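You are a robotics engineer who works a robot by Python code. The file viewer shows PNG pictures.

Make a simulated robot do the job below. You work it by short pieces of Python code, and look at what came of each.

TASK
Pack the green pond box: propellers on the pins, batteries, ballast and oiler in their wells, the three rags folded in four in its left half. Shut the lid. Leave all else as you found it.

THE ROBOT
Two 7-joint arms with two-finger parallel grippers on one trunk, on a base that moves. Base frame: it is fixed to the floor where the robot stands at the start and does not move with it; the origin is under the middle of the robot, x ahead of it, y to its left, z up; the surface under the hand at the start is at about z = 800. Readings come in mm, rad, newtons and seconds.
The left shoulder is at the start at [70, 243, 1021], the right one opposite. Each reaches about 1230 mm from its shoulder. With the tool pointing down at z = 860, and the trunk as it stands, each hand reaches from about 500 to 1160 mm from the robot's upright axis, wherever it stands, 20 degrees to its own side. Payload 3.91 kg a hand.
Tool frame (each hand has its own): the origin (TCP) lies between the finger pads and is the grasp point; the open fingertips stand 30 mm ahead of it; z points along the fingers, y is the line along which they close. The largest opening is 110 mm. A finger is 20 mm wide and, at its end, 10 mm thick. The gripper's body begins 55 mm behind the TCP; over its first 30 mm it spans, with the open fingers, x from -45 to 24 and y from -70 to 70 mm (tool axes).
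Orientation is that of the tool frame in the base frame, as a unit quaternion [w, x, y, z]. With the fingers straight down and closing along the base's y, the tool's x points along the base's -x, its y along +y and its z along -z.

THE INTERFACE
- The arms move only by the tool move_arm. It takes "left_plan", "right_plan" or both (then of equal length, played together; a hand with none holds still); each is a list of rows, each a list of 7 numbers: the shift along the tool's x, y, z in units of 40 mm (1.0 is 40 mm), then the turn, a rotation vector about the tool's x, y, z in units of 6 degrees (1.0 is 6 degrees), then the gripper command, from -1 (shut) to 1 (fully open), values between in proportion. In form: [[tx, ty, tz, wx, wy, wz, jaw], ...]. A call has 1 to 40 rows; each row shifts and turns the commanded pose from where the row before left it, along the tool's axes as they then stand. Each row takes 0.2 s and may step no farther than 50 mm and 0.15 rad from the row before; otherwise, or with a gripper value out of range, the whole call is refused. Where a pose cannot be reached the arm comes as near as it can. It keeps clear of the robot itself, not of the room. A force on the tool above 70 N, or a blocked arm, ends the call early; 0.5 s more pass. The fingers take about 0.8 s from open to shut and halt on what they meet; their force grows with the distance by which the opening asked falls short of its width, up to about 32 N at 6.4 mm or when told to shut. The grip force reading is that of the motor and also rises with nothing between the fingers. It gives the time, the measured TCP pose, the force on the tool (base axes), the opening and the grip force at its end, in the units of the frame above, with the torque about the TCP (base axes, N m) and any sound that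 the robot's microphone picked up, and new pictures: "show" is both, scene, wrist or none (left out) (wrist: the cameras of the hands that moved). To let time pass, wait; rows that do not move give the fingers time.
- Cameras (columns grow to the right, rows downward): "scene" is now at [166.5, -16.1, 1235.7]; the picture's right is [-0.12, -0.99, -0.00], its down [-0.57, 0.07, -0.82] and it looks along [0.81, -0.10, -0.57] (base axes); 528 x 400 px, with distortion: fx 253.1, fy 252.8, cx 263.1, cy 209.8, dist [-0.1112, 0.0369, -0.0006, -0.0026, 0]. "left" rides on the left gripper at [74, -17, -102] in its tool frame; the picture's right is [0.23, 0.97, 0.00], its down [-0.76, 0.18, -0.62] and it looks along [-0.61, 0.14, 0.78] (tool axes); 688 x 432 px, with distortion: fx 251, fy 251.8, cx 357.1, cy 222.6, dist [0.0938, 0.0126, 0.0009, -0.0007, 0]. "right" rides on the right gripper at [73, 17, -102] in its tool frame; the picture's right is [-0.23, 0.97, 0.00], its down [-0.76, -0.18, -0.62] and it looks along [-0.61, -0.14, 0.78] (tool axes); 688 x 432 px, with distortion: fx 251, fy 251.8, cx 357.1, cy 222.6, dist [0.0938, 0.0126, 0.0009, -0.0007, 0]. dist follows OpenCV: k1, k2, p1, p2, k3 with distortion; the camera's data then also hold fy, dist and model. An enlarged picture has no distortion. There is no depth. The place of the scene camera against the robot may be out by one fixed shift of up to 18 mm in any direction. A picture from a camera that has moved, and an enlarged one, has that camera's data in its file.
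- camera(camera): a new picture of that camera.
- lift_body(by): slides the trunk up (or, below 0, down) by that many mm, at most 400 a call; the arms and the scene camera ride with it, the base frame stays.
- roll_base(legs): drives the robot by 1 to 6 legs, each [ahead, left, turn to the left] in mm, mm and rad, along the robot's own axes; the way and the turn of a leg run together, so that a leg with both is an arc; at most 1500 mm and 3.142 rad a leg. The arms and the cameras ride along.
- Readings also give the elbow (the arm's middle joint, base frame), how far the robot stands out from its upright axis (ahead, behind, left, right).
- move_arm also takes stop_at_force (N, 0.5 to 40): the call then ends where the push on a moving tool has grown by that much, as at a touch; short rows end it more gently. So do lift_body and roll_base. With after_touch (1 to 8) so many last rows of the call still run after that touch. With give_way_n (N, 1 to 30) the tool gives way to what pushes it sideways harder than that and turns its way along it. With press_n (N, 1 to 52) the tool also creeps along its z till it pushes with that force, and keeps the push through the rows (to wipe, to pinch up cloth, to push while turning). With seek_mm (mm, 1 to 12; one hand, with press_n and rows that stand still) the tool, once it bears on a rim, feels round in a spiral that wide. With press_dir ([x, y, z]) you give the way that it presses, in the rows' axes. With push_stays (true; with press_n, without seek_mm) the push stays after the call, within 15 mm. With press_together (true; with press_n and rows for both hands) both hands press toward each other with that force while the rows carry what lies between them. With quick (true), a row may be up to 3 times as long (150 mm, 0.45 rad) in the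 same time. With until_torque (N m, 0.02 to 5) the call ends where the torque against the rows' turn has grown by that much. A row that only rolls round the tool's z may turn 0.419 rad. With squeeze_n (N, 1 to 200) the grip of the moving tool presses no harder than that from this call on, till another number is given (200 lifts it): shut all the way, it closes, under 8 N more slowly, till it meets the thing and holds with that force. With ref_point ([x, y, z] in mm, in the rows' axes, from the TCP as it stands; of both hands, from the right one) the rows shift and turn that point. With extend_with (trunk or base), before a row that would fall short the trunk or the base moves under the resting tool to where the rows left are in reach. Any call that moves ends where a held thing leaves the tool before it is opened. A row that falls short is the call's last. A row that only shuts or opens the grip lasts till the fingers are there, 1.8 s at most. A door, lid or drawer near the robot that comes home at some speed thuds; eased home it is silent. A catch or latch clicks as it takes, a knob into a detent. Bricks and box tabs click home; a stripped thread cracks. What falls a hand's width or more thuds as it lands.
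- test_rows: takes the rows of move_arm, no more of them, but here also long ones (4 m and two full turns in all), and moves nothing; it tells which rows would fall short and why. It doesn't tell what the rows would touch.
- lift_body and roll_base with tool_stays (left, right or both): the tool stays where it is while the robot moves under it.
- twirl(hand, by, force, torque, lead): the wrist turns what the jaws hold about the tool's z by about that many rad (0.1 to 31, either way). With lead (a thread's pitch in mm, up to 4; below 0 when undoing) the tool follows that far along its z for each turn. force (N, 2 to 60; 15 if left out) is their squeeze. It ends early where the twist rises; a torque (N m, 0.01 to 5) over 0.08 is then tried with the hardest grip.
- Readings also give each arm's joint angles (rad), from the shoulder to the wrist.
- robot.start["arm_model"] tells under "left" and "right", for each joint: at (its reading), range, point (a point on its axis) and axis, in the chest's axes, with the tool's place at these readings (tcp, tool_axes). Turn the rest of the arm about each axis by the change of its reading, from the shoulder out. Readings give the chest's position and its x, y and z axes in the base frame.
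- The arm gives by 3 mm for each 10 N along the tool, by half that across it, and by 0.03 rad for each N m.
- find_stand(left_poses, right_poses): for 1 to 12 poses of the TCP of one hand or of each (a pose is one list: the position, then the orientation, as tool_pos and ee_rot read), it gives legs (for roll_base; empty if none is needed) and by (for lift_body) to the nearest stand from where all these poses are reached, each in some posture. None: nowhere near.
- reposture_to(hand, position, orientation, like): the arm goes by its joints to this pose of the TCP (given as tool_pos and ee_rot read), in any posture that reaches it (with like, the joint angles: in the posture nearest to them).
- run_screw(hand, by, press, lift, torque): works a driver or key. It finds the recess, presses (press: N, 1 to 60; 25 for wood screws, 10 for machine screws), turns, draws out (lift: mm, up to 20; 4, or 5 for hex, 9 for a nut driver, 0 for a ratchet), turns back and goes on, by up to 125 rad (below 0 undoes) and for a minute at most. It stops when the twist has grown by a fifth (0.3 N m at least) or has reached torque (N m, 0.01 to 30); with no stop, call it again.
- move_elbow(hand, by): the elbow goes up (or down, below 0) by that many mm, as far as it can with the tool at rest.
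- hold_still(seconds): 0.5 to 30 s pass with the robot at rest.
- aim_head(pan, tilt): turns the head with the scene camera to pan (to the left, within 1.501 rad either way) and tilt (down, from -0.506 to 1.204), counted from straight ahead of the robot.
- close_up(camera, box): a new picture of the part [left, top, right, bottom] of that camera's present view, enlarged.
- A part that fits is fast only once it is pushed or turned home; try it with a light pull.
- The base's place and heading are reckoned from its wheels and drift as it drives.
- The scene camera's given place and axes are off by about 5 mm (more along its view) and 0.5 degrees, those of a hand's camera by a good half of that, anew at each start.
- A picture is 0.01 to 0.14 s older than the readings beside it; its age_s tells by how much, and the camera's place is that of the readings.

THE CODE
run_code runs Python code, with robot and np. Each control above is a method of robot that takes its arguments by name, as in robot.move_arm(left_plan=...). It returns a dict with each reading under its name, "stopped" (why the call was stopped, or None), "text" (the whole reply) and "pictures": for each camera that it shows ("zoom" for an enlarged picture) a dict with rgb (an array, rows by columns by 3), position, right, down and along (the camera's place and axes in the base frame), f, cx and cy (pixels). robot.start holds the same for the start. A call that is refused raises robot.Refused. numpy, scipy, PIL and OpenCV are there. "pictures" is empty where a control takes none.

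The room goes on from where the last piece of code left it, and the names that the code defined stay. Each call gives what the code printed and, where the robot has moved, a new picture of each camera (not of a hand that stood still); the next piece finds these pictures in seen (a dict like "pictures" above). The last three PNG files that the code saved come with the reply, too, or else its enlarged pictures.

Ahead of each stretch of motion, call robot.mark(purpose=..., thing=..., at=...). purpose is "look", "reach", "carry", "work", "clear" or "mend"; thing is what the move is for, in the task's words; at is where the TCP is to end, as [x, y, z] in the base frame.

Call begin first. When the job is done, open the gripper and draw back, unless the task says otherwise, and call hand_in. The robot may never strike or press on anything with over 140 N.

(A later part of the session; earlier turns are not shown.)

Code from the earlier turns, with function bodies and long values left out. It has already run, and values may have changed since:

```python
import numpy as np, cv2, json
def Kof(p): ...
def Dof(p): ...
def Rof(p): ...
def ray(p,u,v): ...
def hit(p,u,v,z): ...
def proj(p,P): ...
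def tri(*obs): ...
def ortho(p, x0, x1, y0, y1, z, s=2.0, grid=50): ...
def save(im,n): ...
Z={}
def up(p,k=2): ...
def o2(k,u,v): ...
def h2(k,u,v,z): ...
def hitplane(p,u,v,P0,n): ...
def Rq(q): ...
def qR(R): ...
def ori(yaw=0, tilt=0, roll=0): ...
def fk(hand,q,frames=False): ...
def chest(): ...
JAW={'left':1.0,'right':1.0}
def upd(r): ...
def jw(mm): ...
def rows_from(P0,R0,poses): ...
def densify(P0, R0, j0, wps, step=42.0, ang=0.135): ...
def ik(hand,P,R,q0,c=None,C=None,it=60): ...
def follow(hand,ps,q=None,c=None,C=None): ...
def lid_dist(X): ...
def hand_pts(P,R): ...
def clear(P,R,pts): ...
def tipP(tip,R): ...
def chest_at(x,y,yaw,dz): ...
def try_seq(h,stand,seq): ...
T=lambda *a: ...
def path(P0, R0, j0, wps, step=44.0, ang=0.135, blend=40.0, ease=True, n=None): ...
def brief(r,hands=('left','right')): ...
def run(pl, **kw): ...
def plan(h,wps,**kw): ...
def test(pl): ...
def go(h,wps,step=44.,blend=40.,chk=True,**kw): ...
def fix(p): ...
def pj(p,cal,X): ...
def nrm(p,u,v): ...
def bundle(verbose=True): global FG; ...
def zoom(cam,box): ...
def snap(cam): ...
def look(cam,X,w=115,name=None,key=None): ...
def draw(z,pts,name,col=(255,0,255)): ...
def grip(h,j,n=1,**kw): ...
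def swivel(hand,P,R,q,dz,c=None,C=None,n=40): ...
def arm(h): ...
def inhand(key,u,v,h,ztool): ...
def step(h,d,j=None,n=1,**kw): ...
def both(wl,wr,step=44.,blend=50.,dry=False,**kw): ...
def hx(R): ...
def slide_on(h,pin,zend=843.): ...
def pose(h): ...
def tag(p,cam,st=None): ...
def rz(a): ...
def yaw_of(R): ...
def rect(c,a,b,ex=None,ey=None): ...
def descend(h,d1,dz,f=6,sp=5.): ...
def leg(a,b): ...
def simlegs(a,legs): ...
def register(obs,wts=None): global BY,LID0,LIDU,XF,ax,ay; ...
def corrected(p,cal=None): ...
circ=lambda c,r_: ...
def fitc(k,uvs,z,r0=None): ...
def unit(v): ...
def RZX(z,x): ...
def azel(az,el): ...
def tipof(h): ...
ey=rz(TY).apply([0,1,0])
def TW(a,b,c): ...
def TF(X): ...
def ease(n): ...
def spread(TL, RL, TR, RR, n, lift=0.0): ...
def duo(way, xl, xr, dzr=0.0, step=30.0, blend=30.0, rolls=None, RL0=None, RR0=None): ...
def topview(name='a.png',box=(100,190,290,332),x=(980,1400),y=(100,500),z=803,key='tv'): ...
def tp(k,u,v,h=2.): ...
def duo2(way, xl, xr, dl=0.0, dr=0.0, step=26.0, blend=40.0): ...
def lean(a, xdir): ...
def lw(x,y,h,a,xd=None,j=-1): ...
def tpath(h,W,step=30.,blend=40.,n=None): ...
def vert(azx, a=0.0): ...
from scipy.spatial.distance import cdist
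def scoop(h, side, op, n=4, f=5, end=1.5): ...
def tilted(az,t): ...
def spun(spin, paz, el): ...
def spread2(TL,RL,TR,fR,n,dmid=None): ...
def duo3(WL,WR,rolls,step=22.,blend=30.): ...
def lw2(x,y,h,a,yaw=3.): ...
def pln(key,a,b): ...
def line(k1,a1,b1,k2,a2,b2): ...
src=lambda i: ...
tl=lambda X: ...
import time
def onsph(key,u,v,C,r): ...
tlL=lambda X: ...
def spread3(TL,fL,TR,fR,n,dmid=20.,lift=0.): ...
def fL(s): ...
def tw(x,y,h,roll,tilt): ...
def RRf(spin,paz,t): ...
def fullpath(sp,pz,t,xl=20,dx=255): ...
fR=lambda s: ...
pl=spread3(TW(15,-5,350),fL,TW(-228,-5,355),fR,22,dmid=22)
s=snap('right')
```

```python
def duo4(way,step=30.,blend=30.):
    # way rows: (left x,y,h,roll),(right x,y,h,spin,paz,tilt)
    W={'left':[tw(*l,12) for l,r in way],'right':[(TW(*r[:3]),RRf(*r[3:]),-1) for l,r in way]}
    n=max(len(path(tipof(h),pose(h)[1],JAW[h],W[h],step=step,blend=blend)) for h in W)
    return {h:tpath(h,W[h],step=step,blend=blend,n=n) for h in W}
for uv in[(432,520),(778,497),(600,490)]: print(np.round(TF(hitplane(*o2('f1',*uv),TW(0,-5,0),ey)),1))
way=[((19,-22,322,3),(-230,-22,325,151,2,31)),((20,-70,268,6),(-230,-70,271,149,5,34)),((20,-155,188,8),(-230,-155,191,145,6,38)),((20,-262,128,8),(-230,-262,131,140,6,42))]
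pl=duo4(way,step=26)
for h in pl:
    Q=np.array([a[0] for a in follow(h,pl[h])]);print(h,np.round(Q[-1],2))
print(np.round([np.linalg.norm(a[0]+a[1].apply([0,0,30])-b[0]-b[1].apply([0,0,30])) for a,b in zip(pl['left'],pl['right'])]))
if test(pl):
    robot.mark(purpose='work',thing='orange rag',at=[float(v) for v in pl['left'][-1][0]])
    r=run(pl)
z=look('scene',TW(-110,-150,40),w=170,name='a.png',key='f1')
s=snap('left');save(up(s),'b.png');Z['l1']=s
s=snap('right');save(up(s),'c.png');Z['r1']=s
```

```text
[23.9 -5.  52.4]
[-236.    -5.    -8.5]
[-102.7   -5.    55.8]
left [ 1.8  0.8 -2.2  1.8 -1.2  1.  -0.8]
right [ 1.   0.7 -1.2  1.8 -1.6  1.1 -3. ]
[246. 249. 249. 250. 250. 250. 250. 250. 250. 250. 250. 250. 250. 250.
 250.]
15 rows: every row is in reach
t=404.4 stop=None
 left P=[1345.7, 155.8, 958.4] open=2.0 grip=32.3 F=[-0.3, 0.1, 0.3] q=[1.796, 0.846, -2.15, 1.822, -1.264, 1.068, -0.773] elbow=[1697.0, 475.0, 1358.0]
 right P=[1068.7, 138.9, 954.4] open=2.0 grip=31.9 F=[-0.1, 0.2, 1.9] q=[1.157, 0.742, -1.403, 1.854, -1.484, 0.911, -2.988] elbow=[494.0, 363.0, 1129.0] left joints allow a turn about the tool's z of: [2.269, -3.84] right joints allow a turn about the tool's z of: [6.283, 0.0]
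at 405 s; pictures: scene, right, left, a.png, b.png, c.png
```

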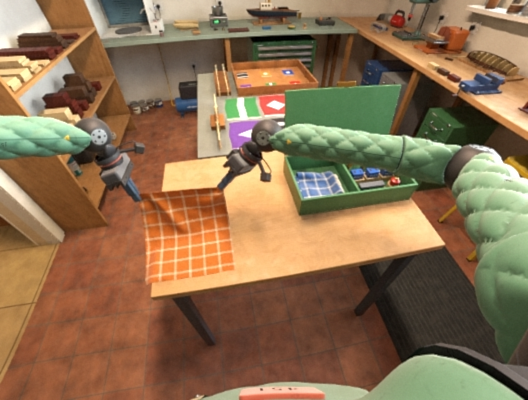

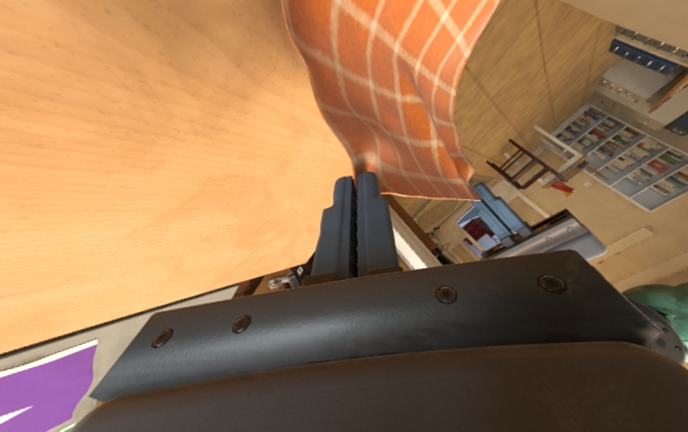

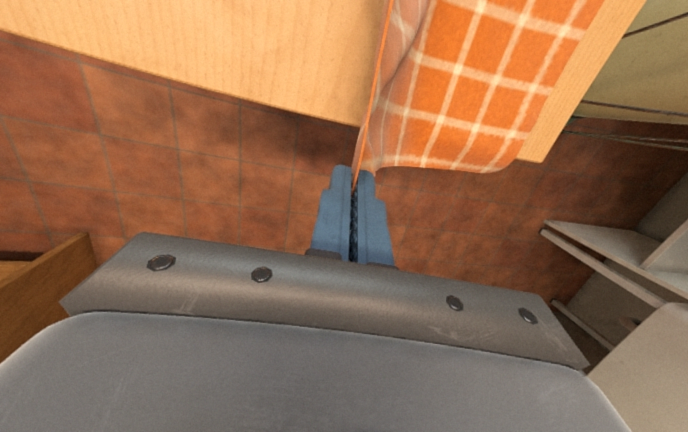

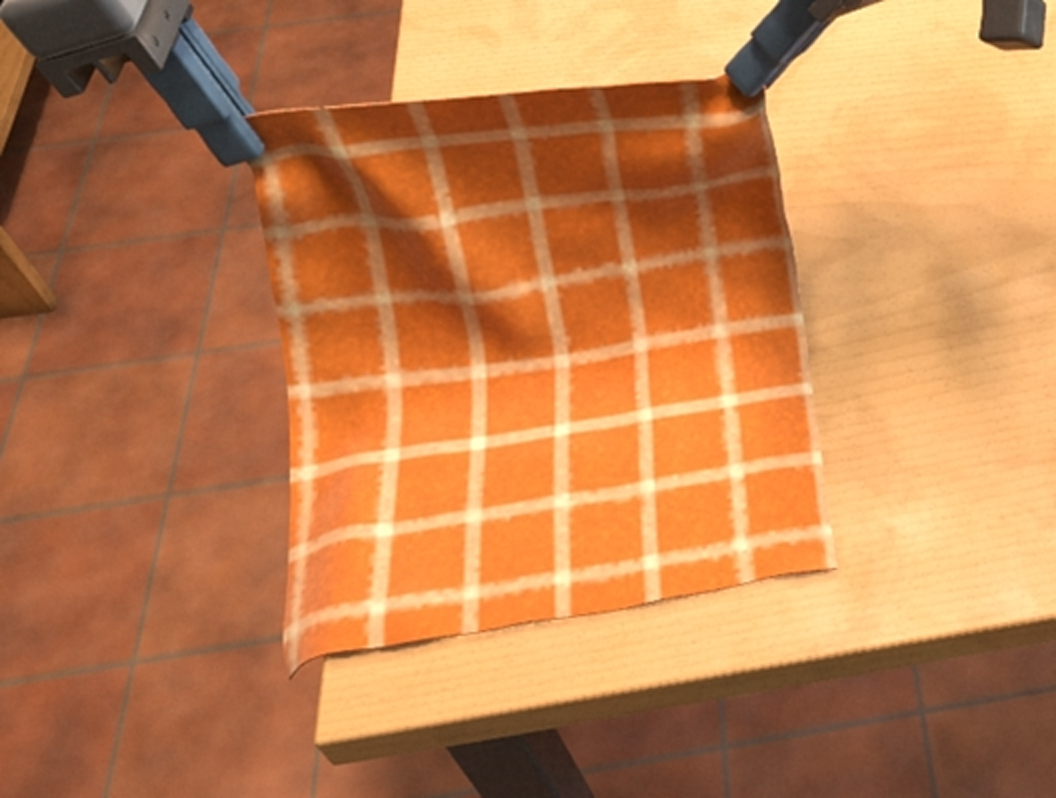

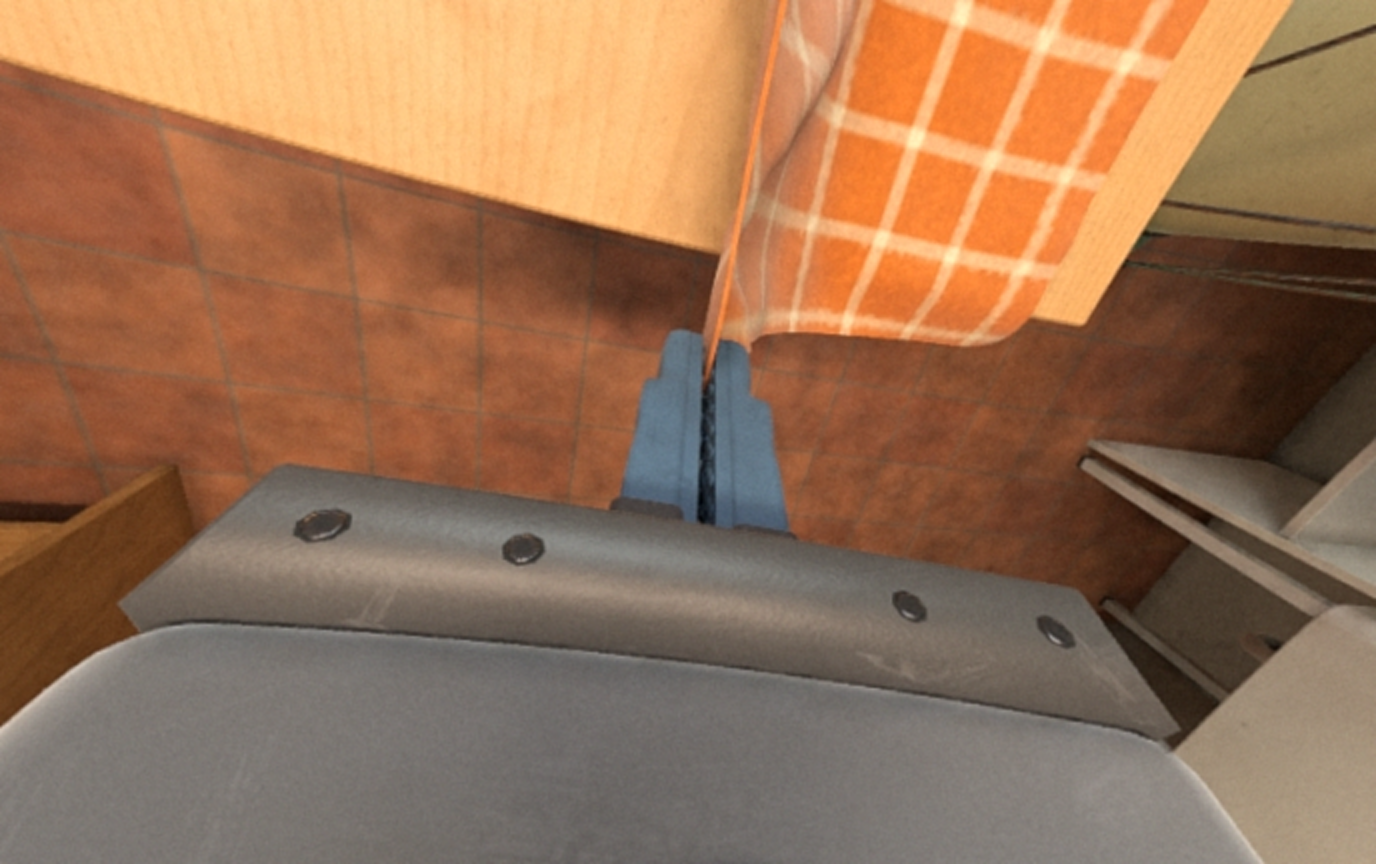

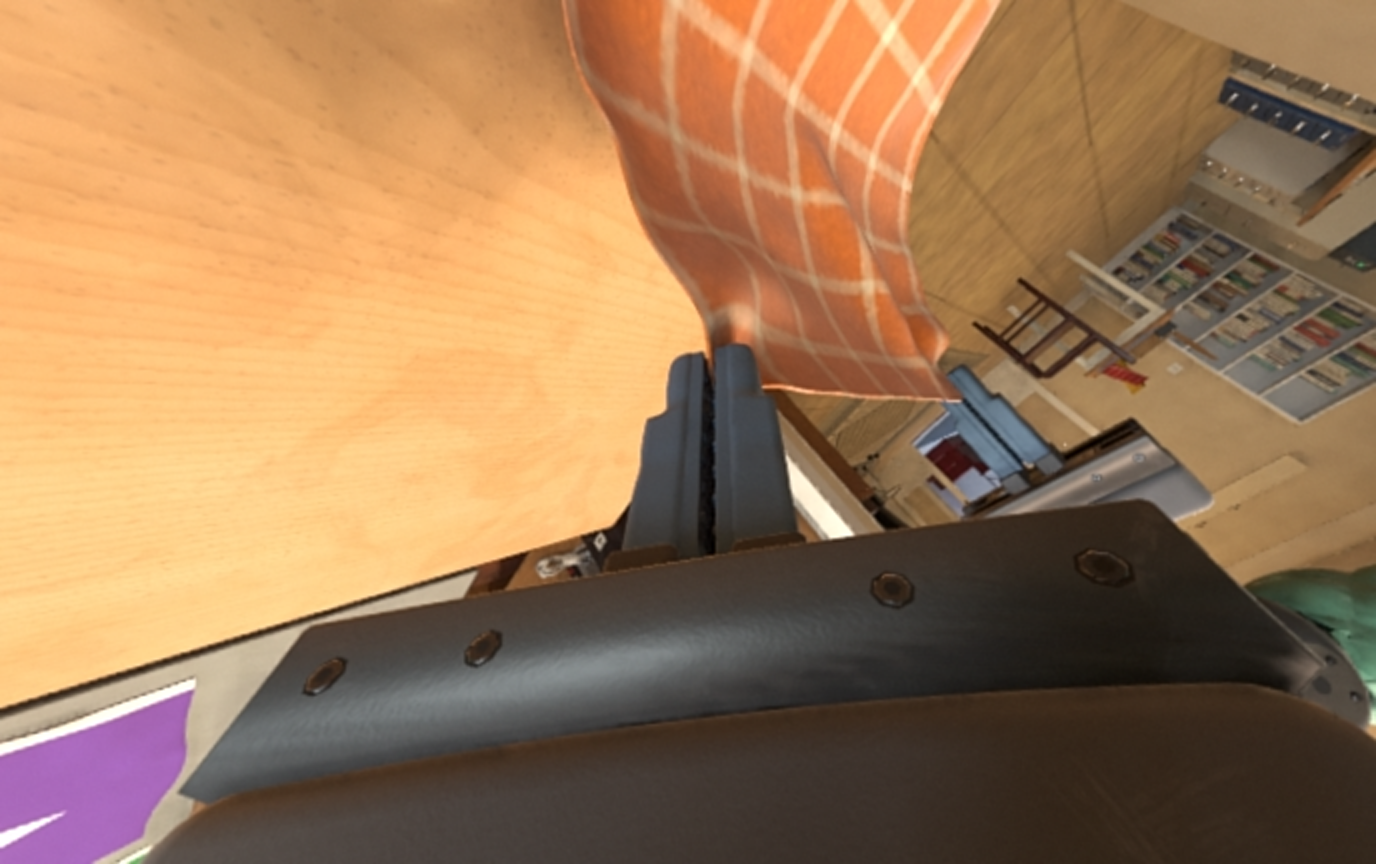

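```python
for n,uv in dict(cR=(836,568),h5=(746,583),h4=(654,601),h3=(564,617),h2=(470,633),h1=(376,648),edge=(326,655),tc=(315,745),s4R=(803,322),s5R=(811,387),s4_1=(394,380),s4_3=(562,358),s5_1=(392,457),s7_1=(378,608),s7_5=(740,545),s5_5=(727,400)).items(): print(n,np.round(tp('f1',*uv,1),1))
for a,b in[((291,677),(1003,337)),((293,628),(985,335)),((300,550),(917,330)),((302,473),(848,325)),((378,608),(1020,270))]:
    X,e=T(('f1',*a),('l1',*b));print(np.round(TF(X),1),e)
print(np.round(TF(tipof('left')),1),np.round(TF(tipof('right')),1))
z=look('left',TW(10,-110,0),w=170,name='b.png',key='l2')
```

```text
cR [-243.6  -44.8    1. ]
h5 [-199.1  -44.7    1. ]
h4 [-154.1  -43.2    1. ]
h3 [-110.9  -42.6    1. ]
h2 [-66.4 -42.3   1. ]
h1 [-22.5 -42.6   1. ]
edge [  0.7 -43.2   1. ]
tc [0.7 0.9 1. ]
s4R [-241.8 -199.7    1. ]
s5R [-241.9 -154.9    1. ]
s4_1 [ -18.1 -200.7    1. ]
s4_3 [-108.4 -199.     1. ]
s5_1 [ -21.1 -150.5    1. ]
s7_1 [-21.6 -63.7   1. ]
s7_5 [-197.5  -66.1    1. ]
s5_5 [-196.4 -154.7    1. ]
[ 18.6 -40.9 -10.6] [1.8, 1.8]
[ 17.5 -61.8  -1.5] [1.4, 1.4]
[  21.1 -105.9   -3.6] [0.5, 0.5]
[  25.  -151.1   -2. ] [0.5, 0.5]
[-21.7 -63.5   1.3] [0.0, 0.0]
[  20.2 -261.5  128.3] [-230.6 -262.1  131.1]
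at 405 s; pictures: b.png
```

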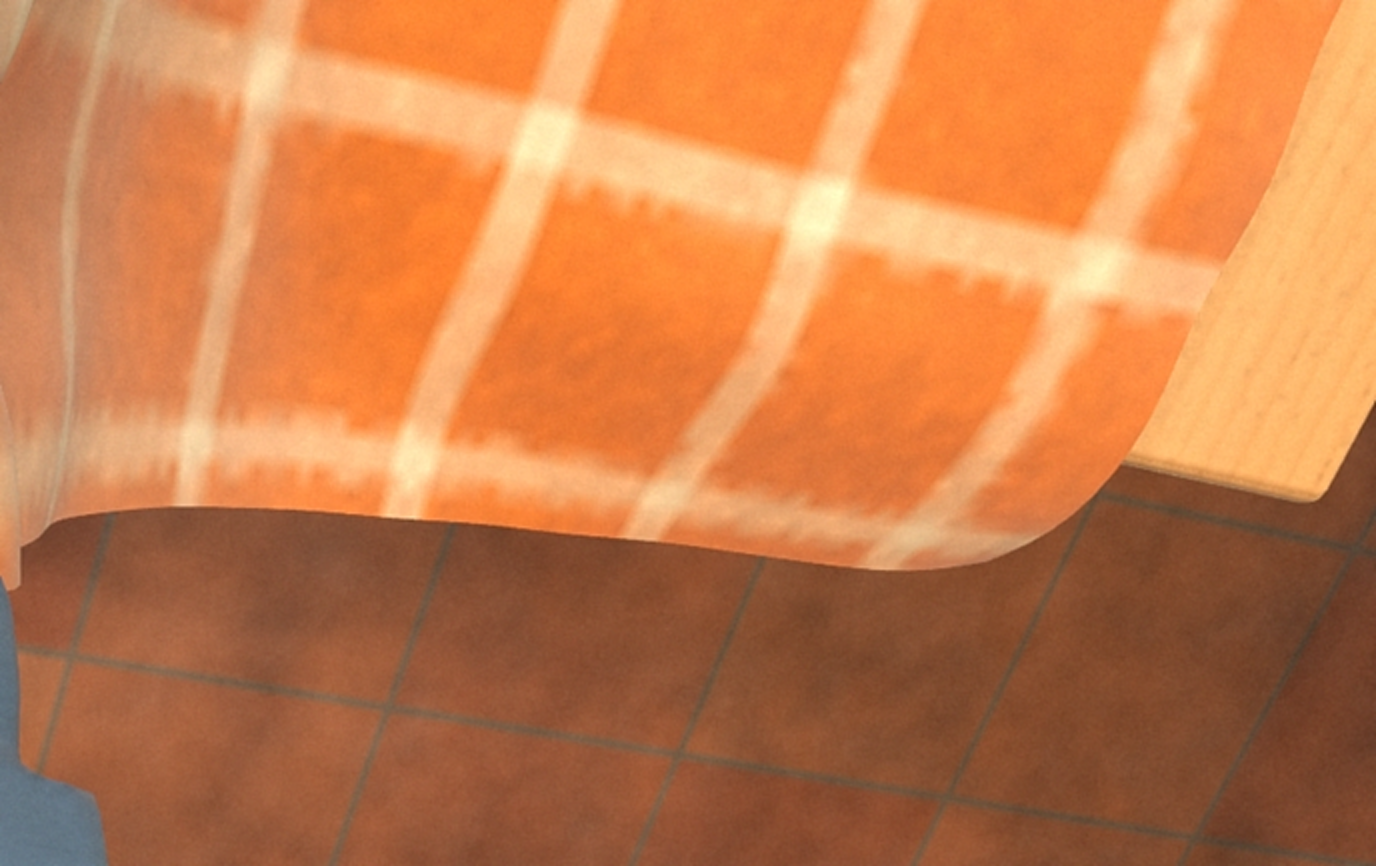

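```python
way=[((21,-225,143,2),(-229,-225,145,138,0,42)),((22,-165,138,-10),(-228,-165,139,140,-10,40)),((23,-105,100,-18),(-228,-103,100,142,-20,38)),((23,-72,52,-22),(-228,-69,52,144,-28,36))]
pl=duo4(way,step=24,blend=25)
for h in pl:
    Q=np.array([a[0] for a in follow(h,pl[h])]);print(h,np.round(Q[-1],2),round(min(hand_pts(*p[:2])[:,2].min() for p in pl[h])))
if test(pl):
    robot.mark(purpose='work',thing='orange rag',at=[float(v) for v in pl['left'][-1][0]])
    r=run(pl)
z=look('scene',TW(-110,-110,20),w=170,name='a.png',key='f1')
s=snap('left');save(up(s),'b.png');Z['l1']=s
s=snap('right');save(up(s),'c.png');Z['r1']=s
```

```text
left [ 1.7  1.1 -2.3  2.4 -2.5  0.8 -0. ] 895
right [ 1.   0.8 -1.6  2.3 -2.5  1.  -2.4] 893
11 rows: every row is in reach
t=407.4 stop=None
 left P=[1335.8, 360.4, 881.2] open=2.0 grip=32.4 F=[0.2, -0.1, 0.0] q=[1.548, 1.173, -2.152, 2.388, -2.428, 0.894, -0.117] elbow=[1788.0, 622.0, 1264.0]
 right P=[1064.0, 342.3, 877.2] open=2.0 grip=32.3 F=[-0.1, -0.2, 1.6] q=[0.986, 0.806, -1.566, 2.321, -2.51, 1.009, -2.377] elbow=[464.0, 416.0, 1069.0] left joints allow a turn about the tool's z of: [3.142, -3.316] right joints allow a turn about the tool's z of: [5.411, -1.396]
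at 407 s; pictures: scene, right, left, a.png, b.png, c.png
```

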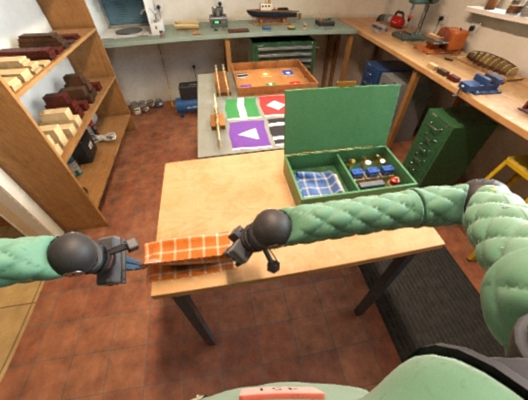

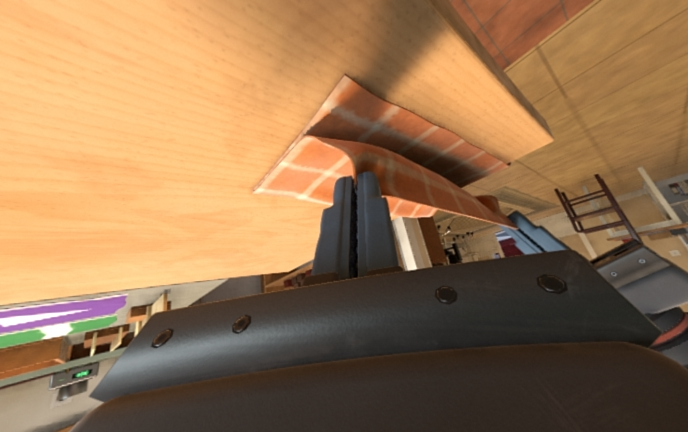

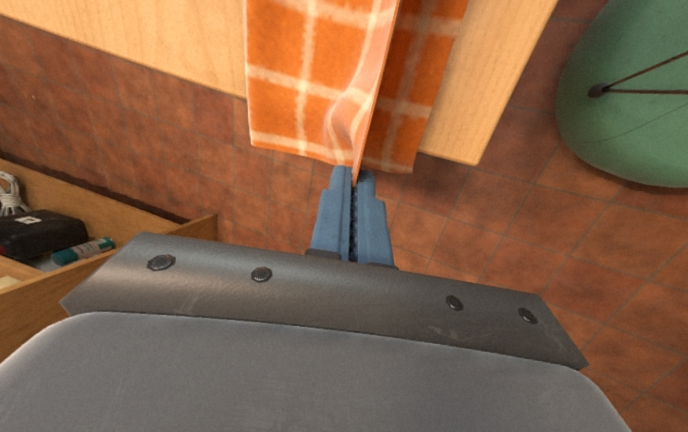

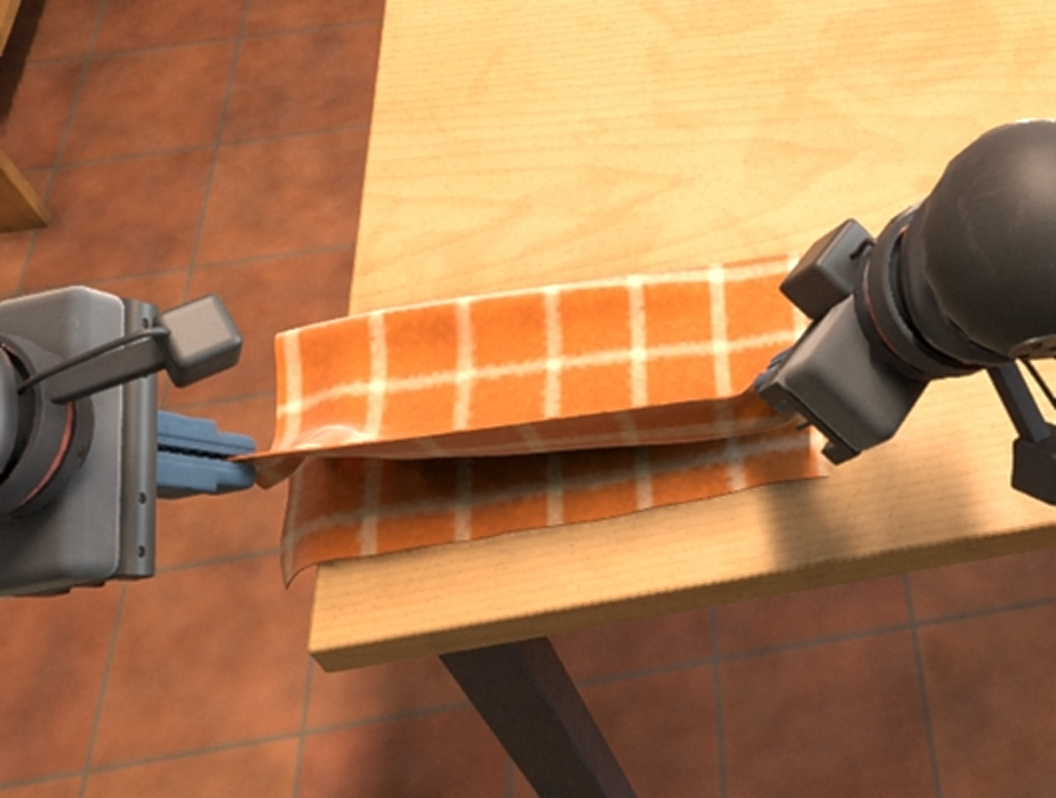

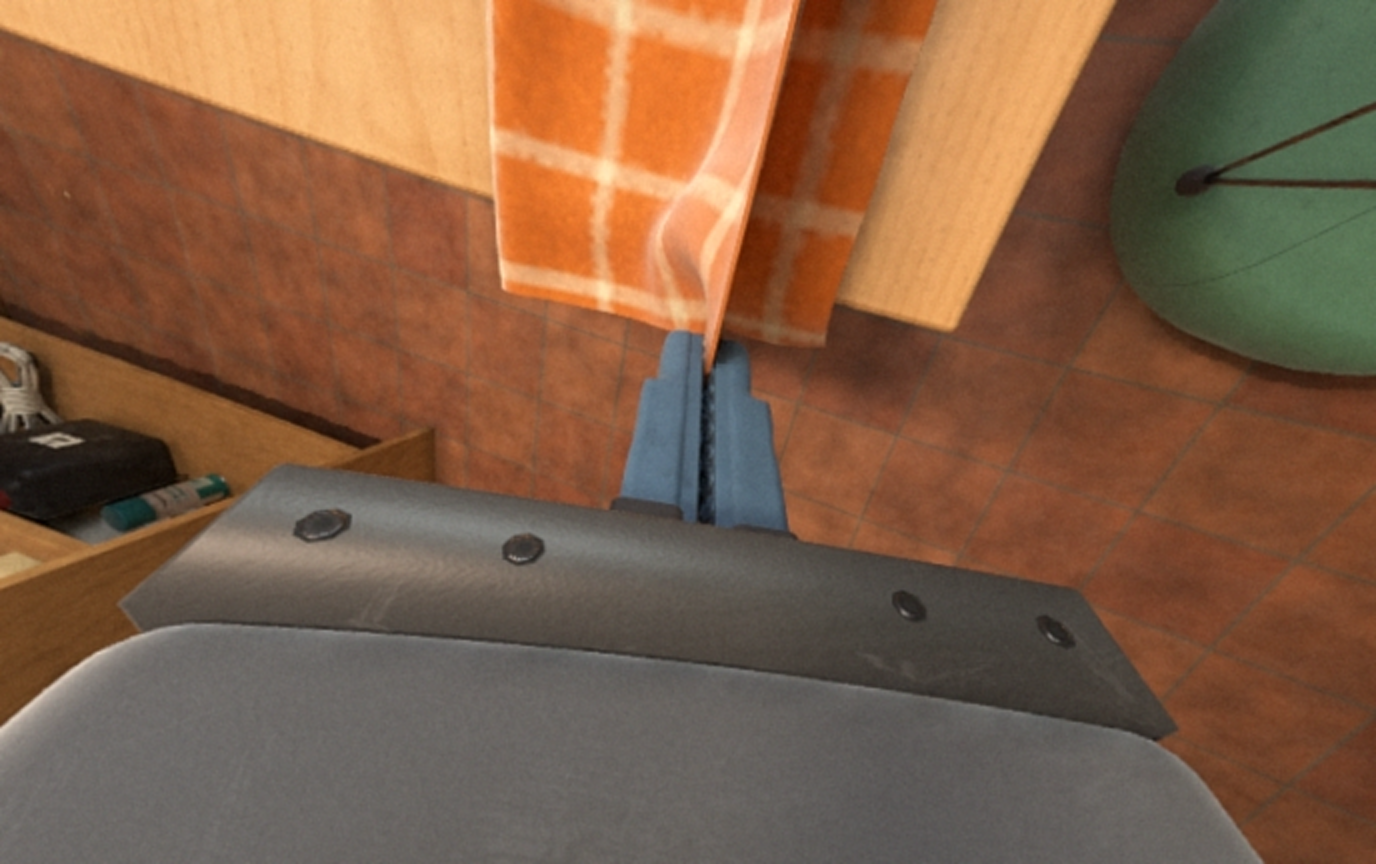

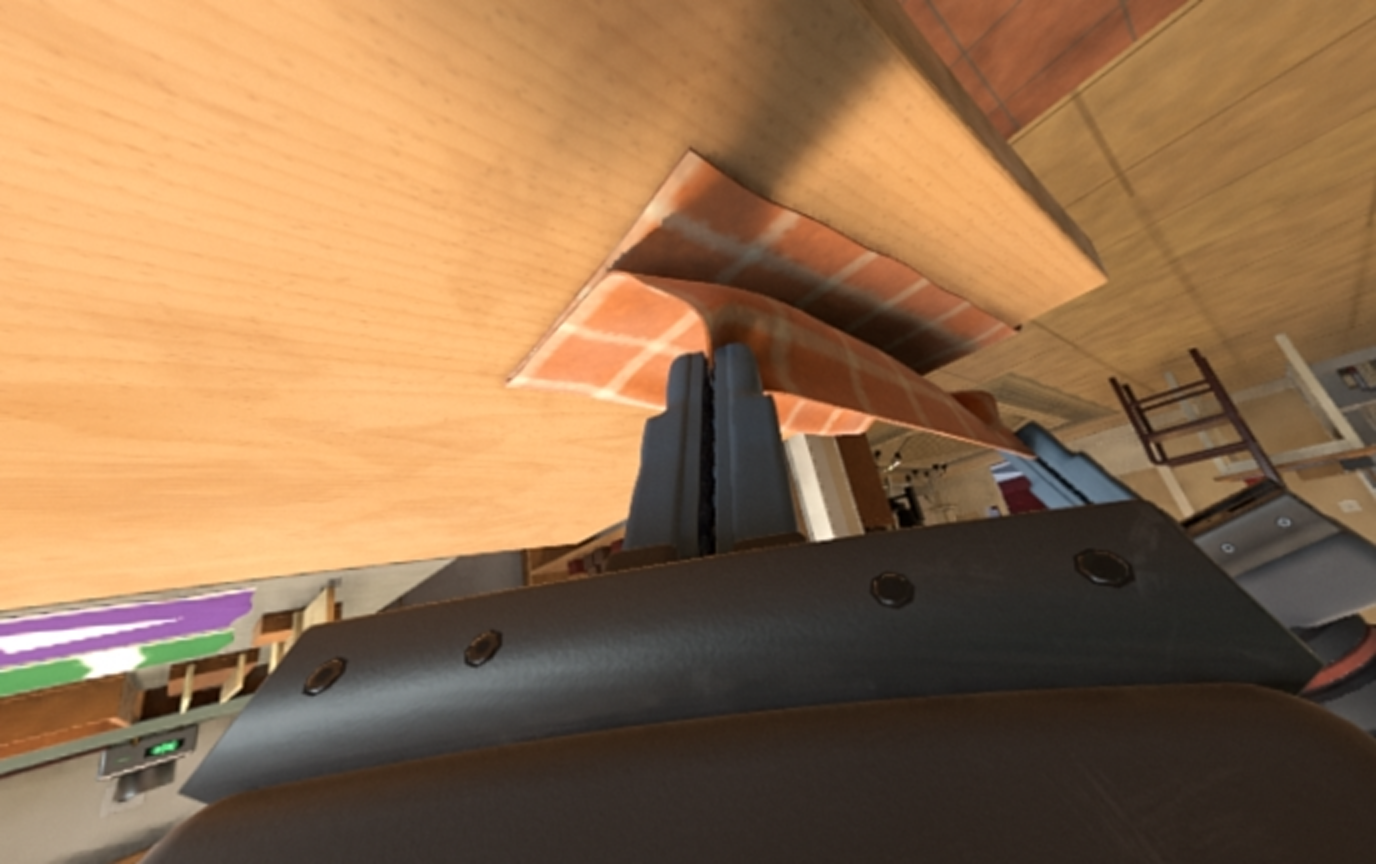

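```python
for n,uv,h in[('cR',(828,476),1),('h3',(556,525),1),('h1',(368,555),1),('s3_1',(378,386),5),('s3_3',(553,366),5),('s3_5',(722,346),5),('fold1',(376,312),12),('fold5',(716,266),12)]: print(n,np.round(tp('f1',*uv,h),1))
for a,b in[((378,386),(608,175)),((464,375),(622,15)),((292,408),(605,300))]:
    X,e=T(('f1',*a),('l1',*b));print(np.round(TF(X),1),e)
X,e=T(('f1',722,346),('r1',655,348));print('R',np.round(TF(X),1),e)
print(np.round(tp('r1',692,150,1),1),np.round(tp('r1',570,328,4),1),np.round(tp('r1',508,382,8),1),np.round(tp('r1',610,270,2),1))
print(np.round(TF(tipof('left')),1),np.round(TF(tipof('right')),1))
```

```text
cR [-243.8  -45.1    1. ]
h3 [-110.6  -42.7    1. ]
h1 [-21.9 -43.2   1. ]
s3_1 [ -19.8 -136.3    5. ]
s3_3 [-109.1 -132.2    5. ]
s3_5 [-197.  -128.6    5. ]
fold1 [ -17.3 -178.7   12. ]
fold5 [-197.6 -176.2   12. ]
[ -18.2 -138.7    0.7] [0.4, 0.4]
[ -62.4 -137.9    1.3] [0.3, 0.3]
[  28.3 -138.8   -7.8] [0.7, 0.7]
R [-196.7 -129.9    2.8] [0.2, 0.2]
[-243.  -44.    1.] [-238.3 -127.3    4. ] [-246.7 -168.8    8. ] [-239.9  -93.5    2. ]
[ 23.2 -71.4  52.9] [-227.2  -68.8   51.9]
at 407 s; pictures: none, as the robot has not moved
```

```python
way=[((23,-125,104,-16),(-228,-125,104,142,-18,38)),((23,-170,135,-8),(-228,-172,135,140,-10,40)),((23,-188,130,-8),(-228,-192,129,139,-10,40)),((23,-160,106,-14),(-228,-164,105,140,-16,39)),((23,-108,56,-20),(-228,-112,55,142,-24,37)),((23,-76,29,-23),(-228,-79,28,144,-28,35))]
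pl=duo4(way,step=24,blend=10)
for h in pl:
    Q=np.array([a[0] for a in follow(h,pl[h])]);print(h,np.round(Q[-1],2),round(min(hand_pts(*p[:2])[:,2].min() for p in pl[h])))
if test(pl):
    robot.mark(purpose='mend',thing='orange rag',at=[float(v) for v in pl['left'][-1][0]])
    r=run(pl)
z=look('scene',TW(-110,-110,20),w=170,name='a.png',key='f1')
s=snap('left');save(up(s),'b.png');Z['l1']=s
s=snap('right');save(up(s),'c.png');Z['r1']=s
```

```text
left [ 1.5  1.1 -2.2  2.3 -2.5  0.9 -0.1] 871
right [ 1.   0.8 -1.6  2.3 -2.5  1.  -2.4] 871
14 rows: every row is in reach
t=411.3 stop=None
 left P=[1335.4, 356.3, 857.6] open=2.0 grip=32.1 F=[-0.4, -0.1, 0.2] q=[1.482, 1.152, -2.14, 2.356, -2.519, 0.885, -0.072] elbow=[1783.0, 613.0, 1251.0]
 right P=[1064.0, 331.4, 853.6] open=2.0 grip=32.1 F=[0.2, -0.2, 1.5] q=[0.972, 0.796, -1.583, 2.271, -2.52, 0.983, -2.384] elbow=[468.0, 417.0, 1064.0] left joints allow a turn about the tool's z of: [3.142, -3.316] right joints allow a turn about the tool's z of: [5.411, -1.396]
at 411 s; pictures: scene, right, left, a.png, b.png, c.png
```

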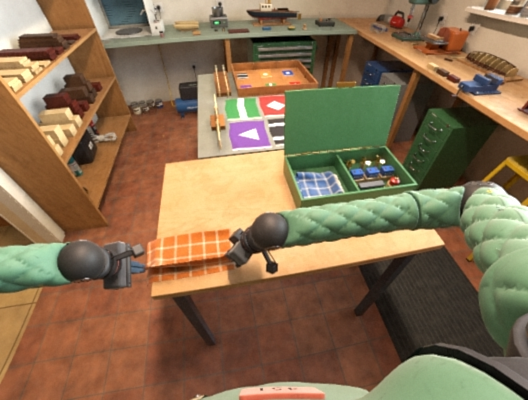

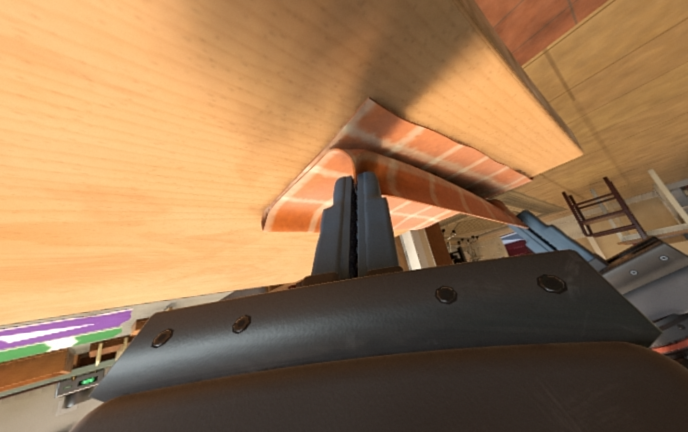

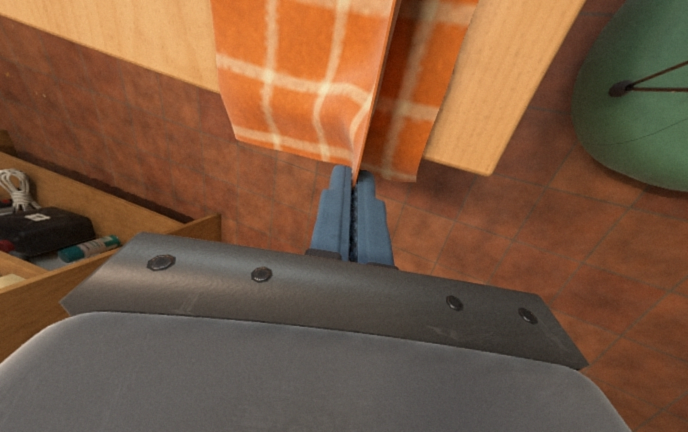

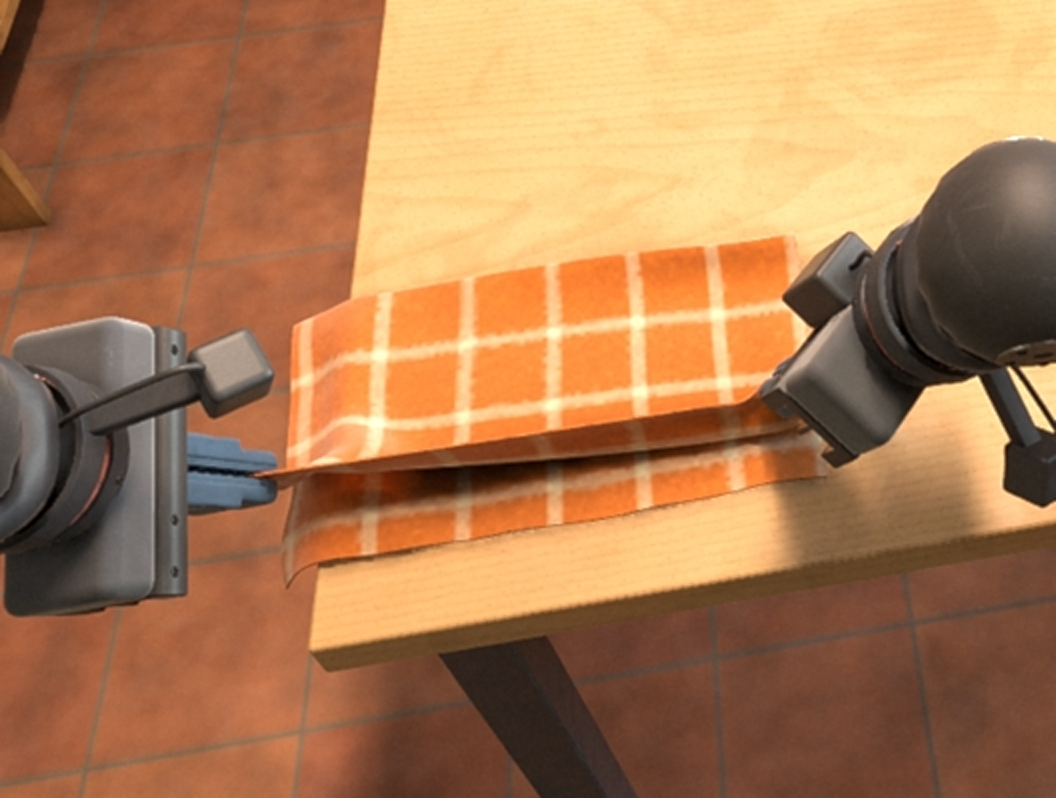

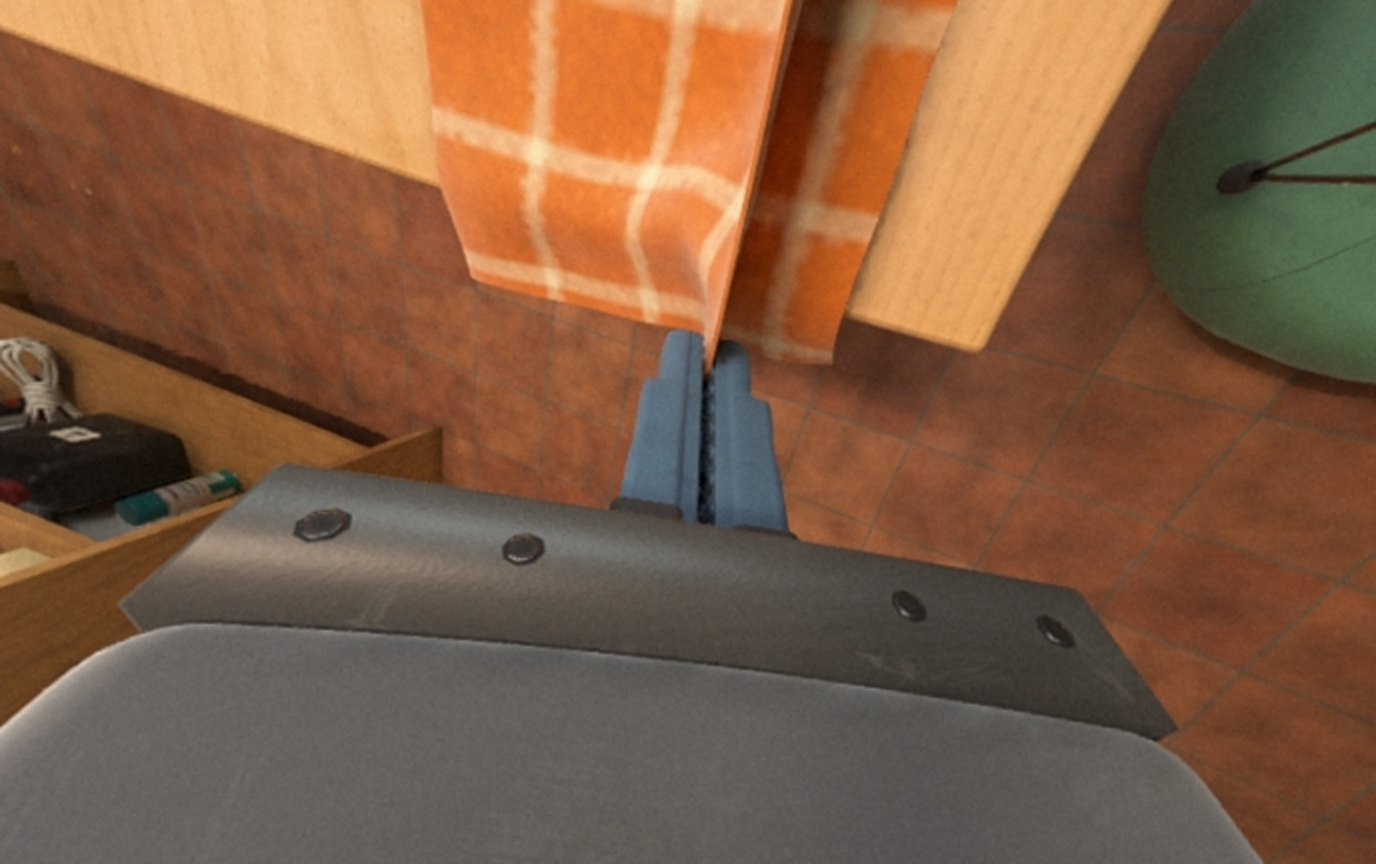

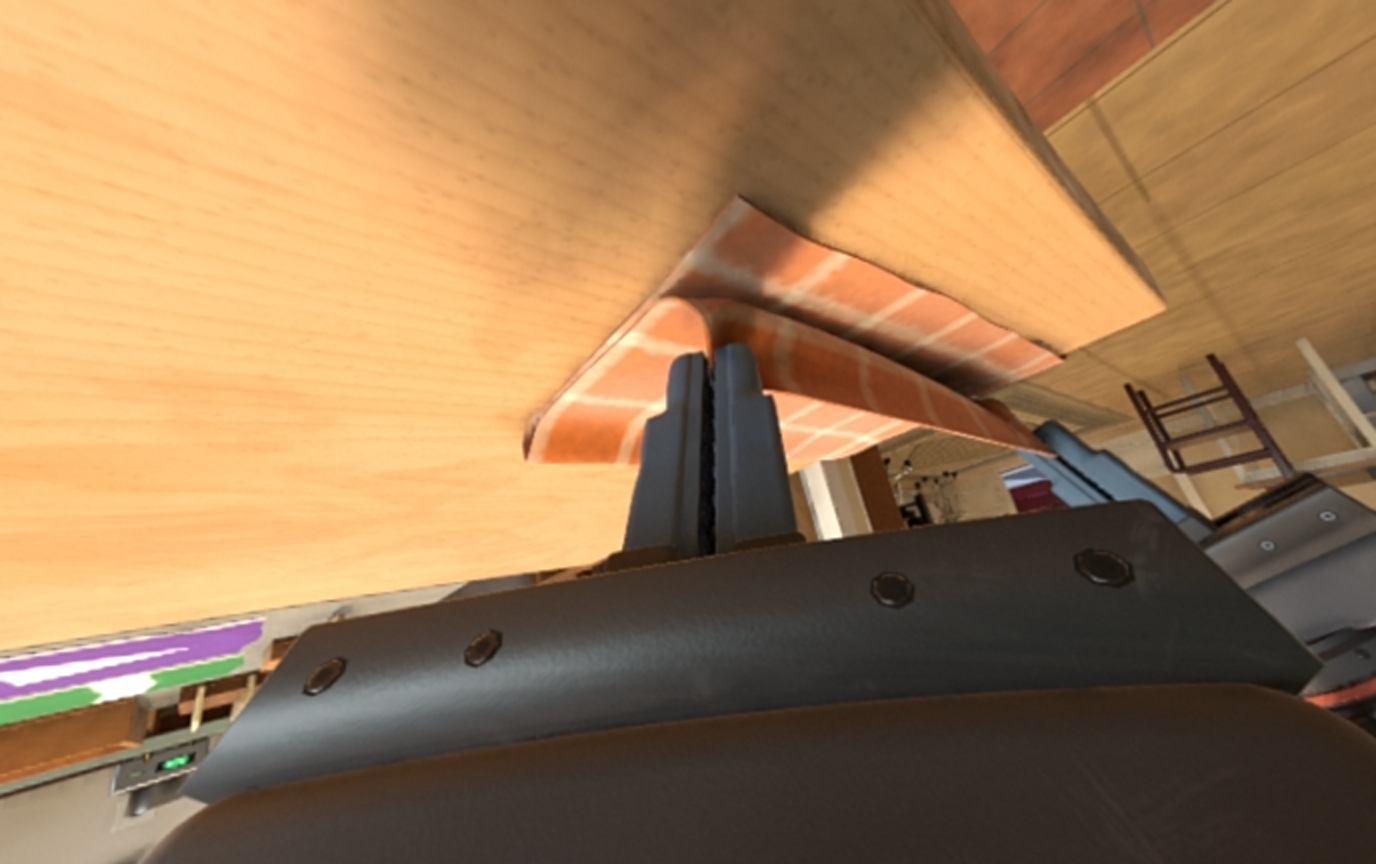

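```python
for n,uv,h in[('cR',(826,476),1),('s3_1',(381,356),2),('s3_3',(554,332),3),('s3_5',(718,313),3),('s2_1',(377,422),2),('s2_3',(554,406),3),('s2_5',(725,385),3)]: print(n,np.round(tp('f1',*uv,h),1))
for a,b in[((381,356),(538,152)),((377,422),(650,177)),((299,384),(552,285))]:
    X,e=T(('f1',*a),('l1',*b));print(np.round(TF(X),1),e)
print(np.round(tp('r1',738,197,1),1),np.round(tp('r1',628,338,4),1),np.round(tp('r1',565,400,4),1))
print(np.round(TF(tipof('left')),1),np.round(TF(tipof('right')),1))
```

```text
cR [-243.2  -45.     1. ]
s3_1 [ -18.5 -156.9    2. ]
s3_3 [-109. -155.    3.]
s3_5 [-196.3 -151.3    3. ]
s2_1 [ -19.9 -116.4    2. ]
s2_3 [-109.5 -108.9    3. ]
s2_5 [-197.1 -105.5    3. ]
[ -18.7 -156.6    2.7] [0.2, 0.2]
[ -21.1 -114.2    5.4] [0.0, 0.0]
[  21.1 -145.8    5.2] [0.9, 0.9]
[-243.6  -44.3    1. ] [-239.9 -103.     4. ] [-239.9 -150.1    4. ]
[ 22.9 -76.2  29.6] [-228.3  -79.5   28.1]
at 411 s; pictures: none, as the robot has not moved
```

```python
way=[((23,-60,14,-25),(-229,-64,13,144,-31,35))]
pl=duo4(way,step=12,blend=10)
print([round(min(hand_pts(*p[:2])[:,2].min() for p in pl[h])) for h in pl])
if test(pl):
    robot.mark(purpose='work',thing='orange rag',at=[float(v) for v in pl['left'][-1][0]])
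    r=run(pl)
    robot.mark(purpose='clear',thing='orange rag',at=[float(v) for v in pose('left')[0]+[0,10,30]])
    r=upd(robot.move_arm(left_plan=[[0,0,0,0,0,0,jw(16)]],right_plan=[[0,0,0,0,0,0,jw(16)]]));JAW['left']=JAW['right']=jw(16)
z=look('scene',TW(-110,-110,20),w=170,name='a.png',key='f1')
s=snap('left');save(up(s),'b.png');Z['l1']=s
s=snap('right');save(up(s),'c.png');Z['r1']=s
```

```text
[852, 857]
3 rows: every row is in reach
t=412.3 stop=None
 left P=[1334.0, 373.3, 840.9] open=2.0 grip=31.6 F=[-0.7, -0.4, 0.1] q=[1.363, 1.176, -2.073, 2.372, -2.639, 0.897, -0.051] elbow=[1787.0, 631.0, 1226.0]
 right P=[1062.8, 347.2, 838.2] open=2.0 grip=32.3 F=[0.8, 0.1, 2.6] q=[0.941, 0.791, -1.599, 2.283, -2.597, 1.005, -2.367] elbow=[470.0, 424.0, 1052.0] left joints allow a turn about the tool's z of: [3.142, -3.316] right joints allow a turn about the tool's z of: [6.283, -1.396]
at 413 s; pictures: scene, right, left, a.png, b.png, c.png
```

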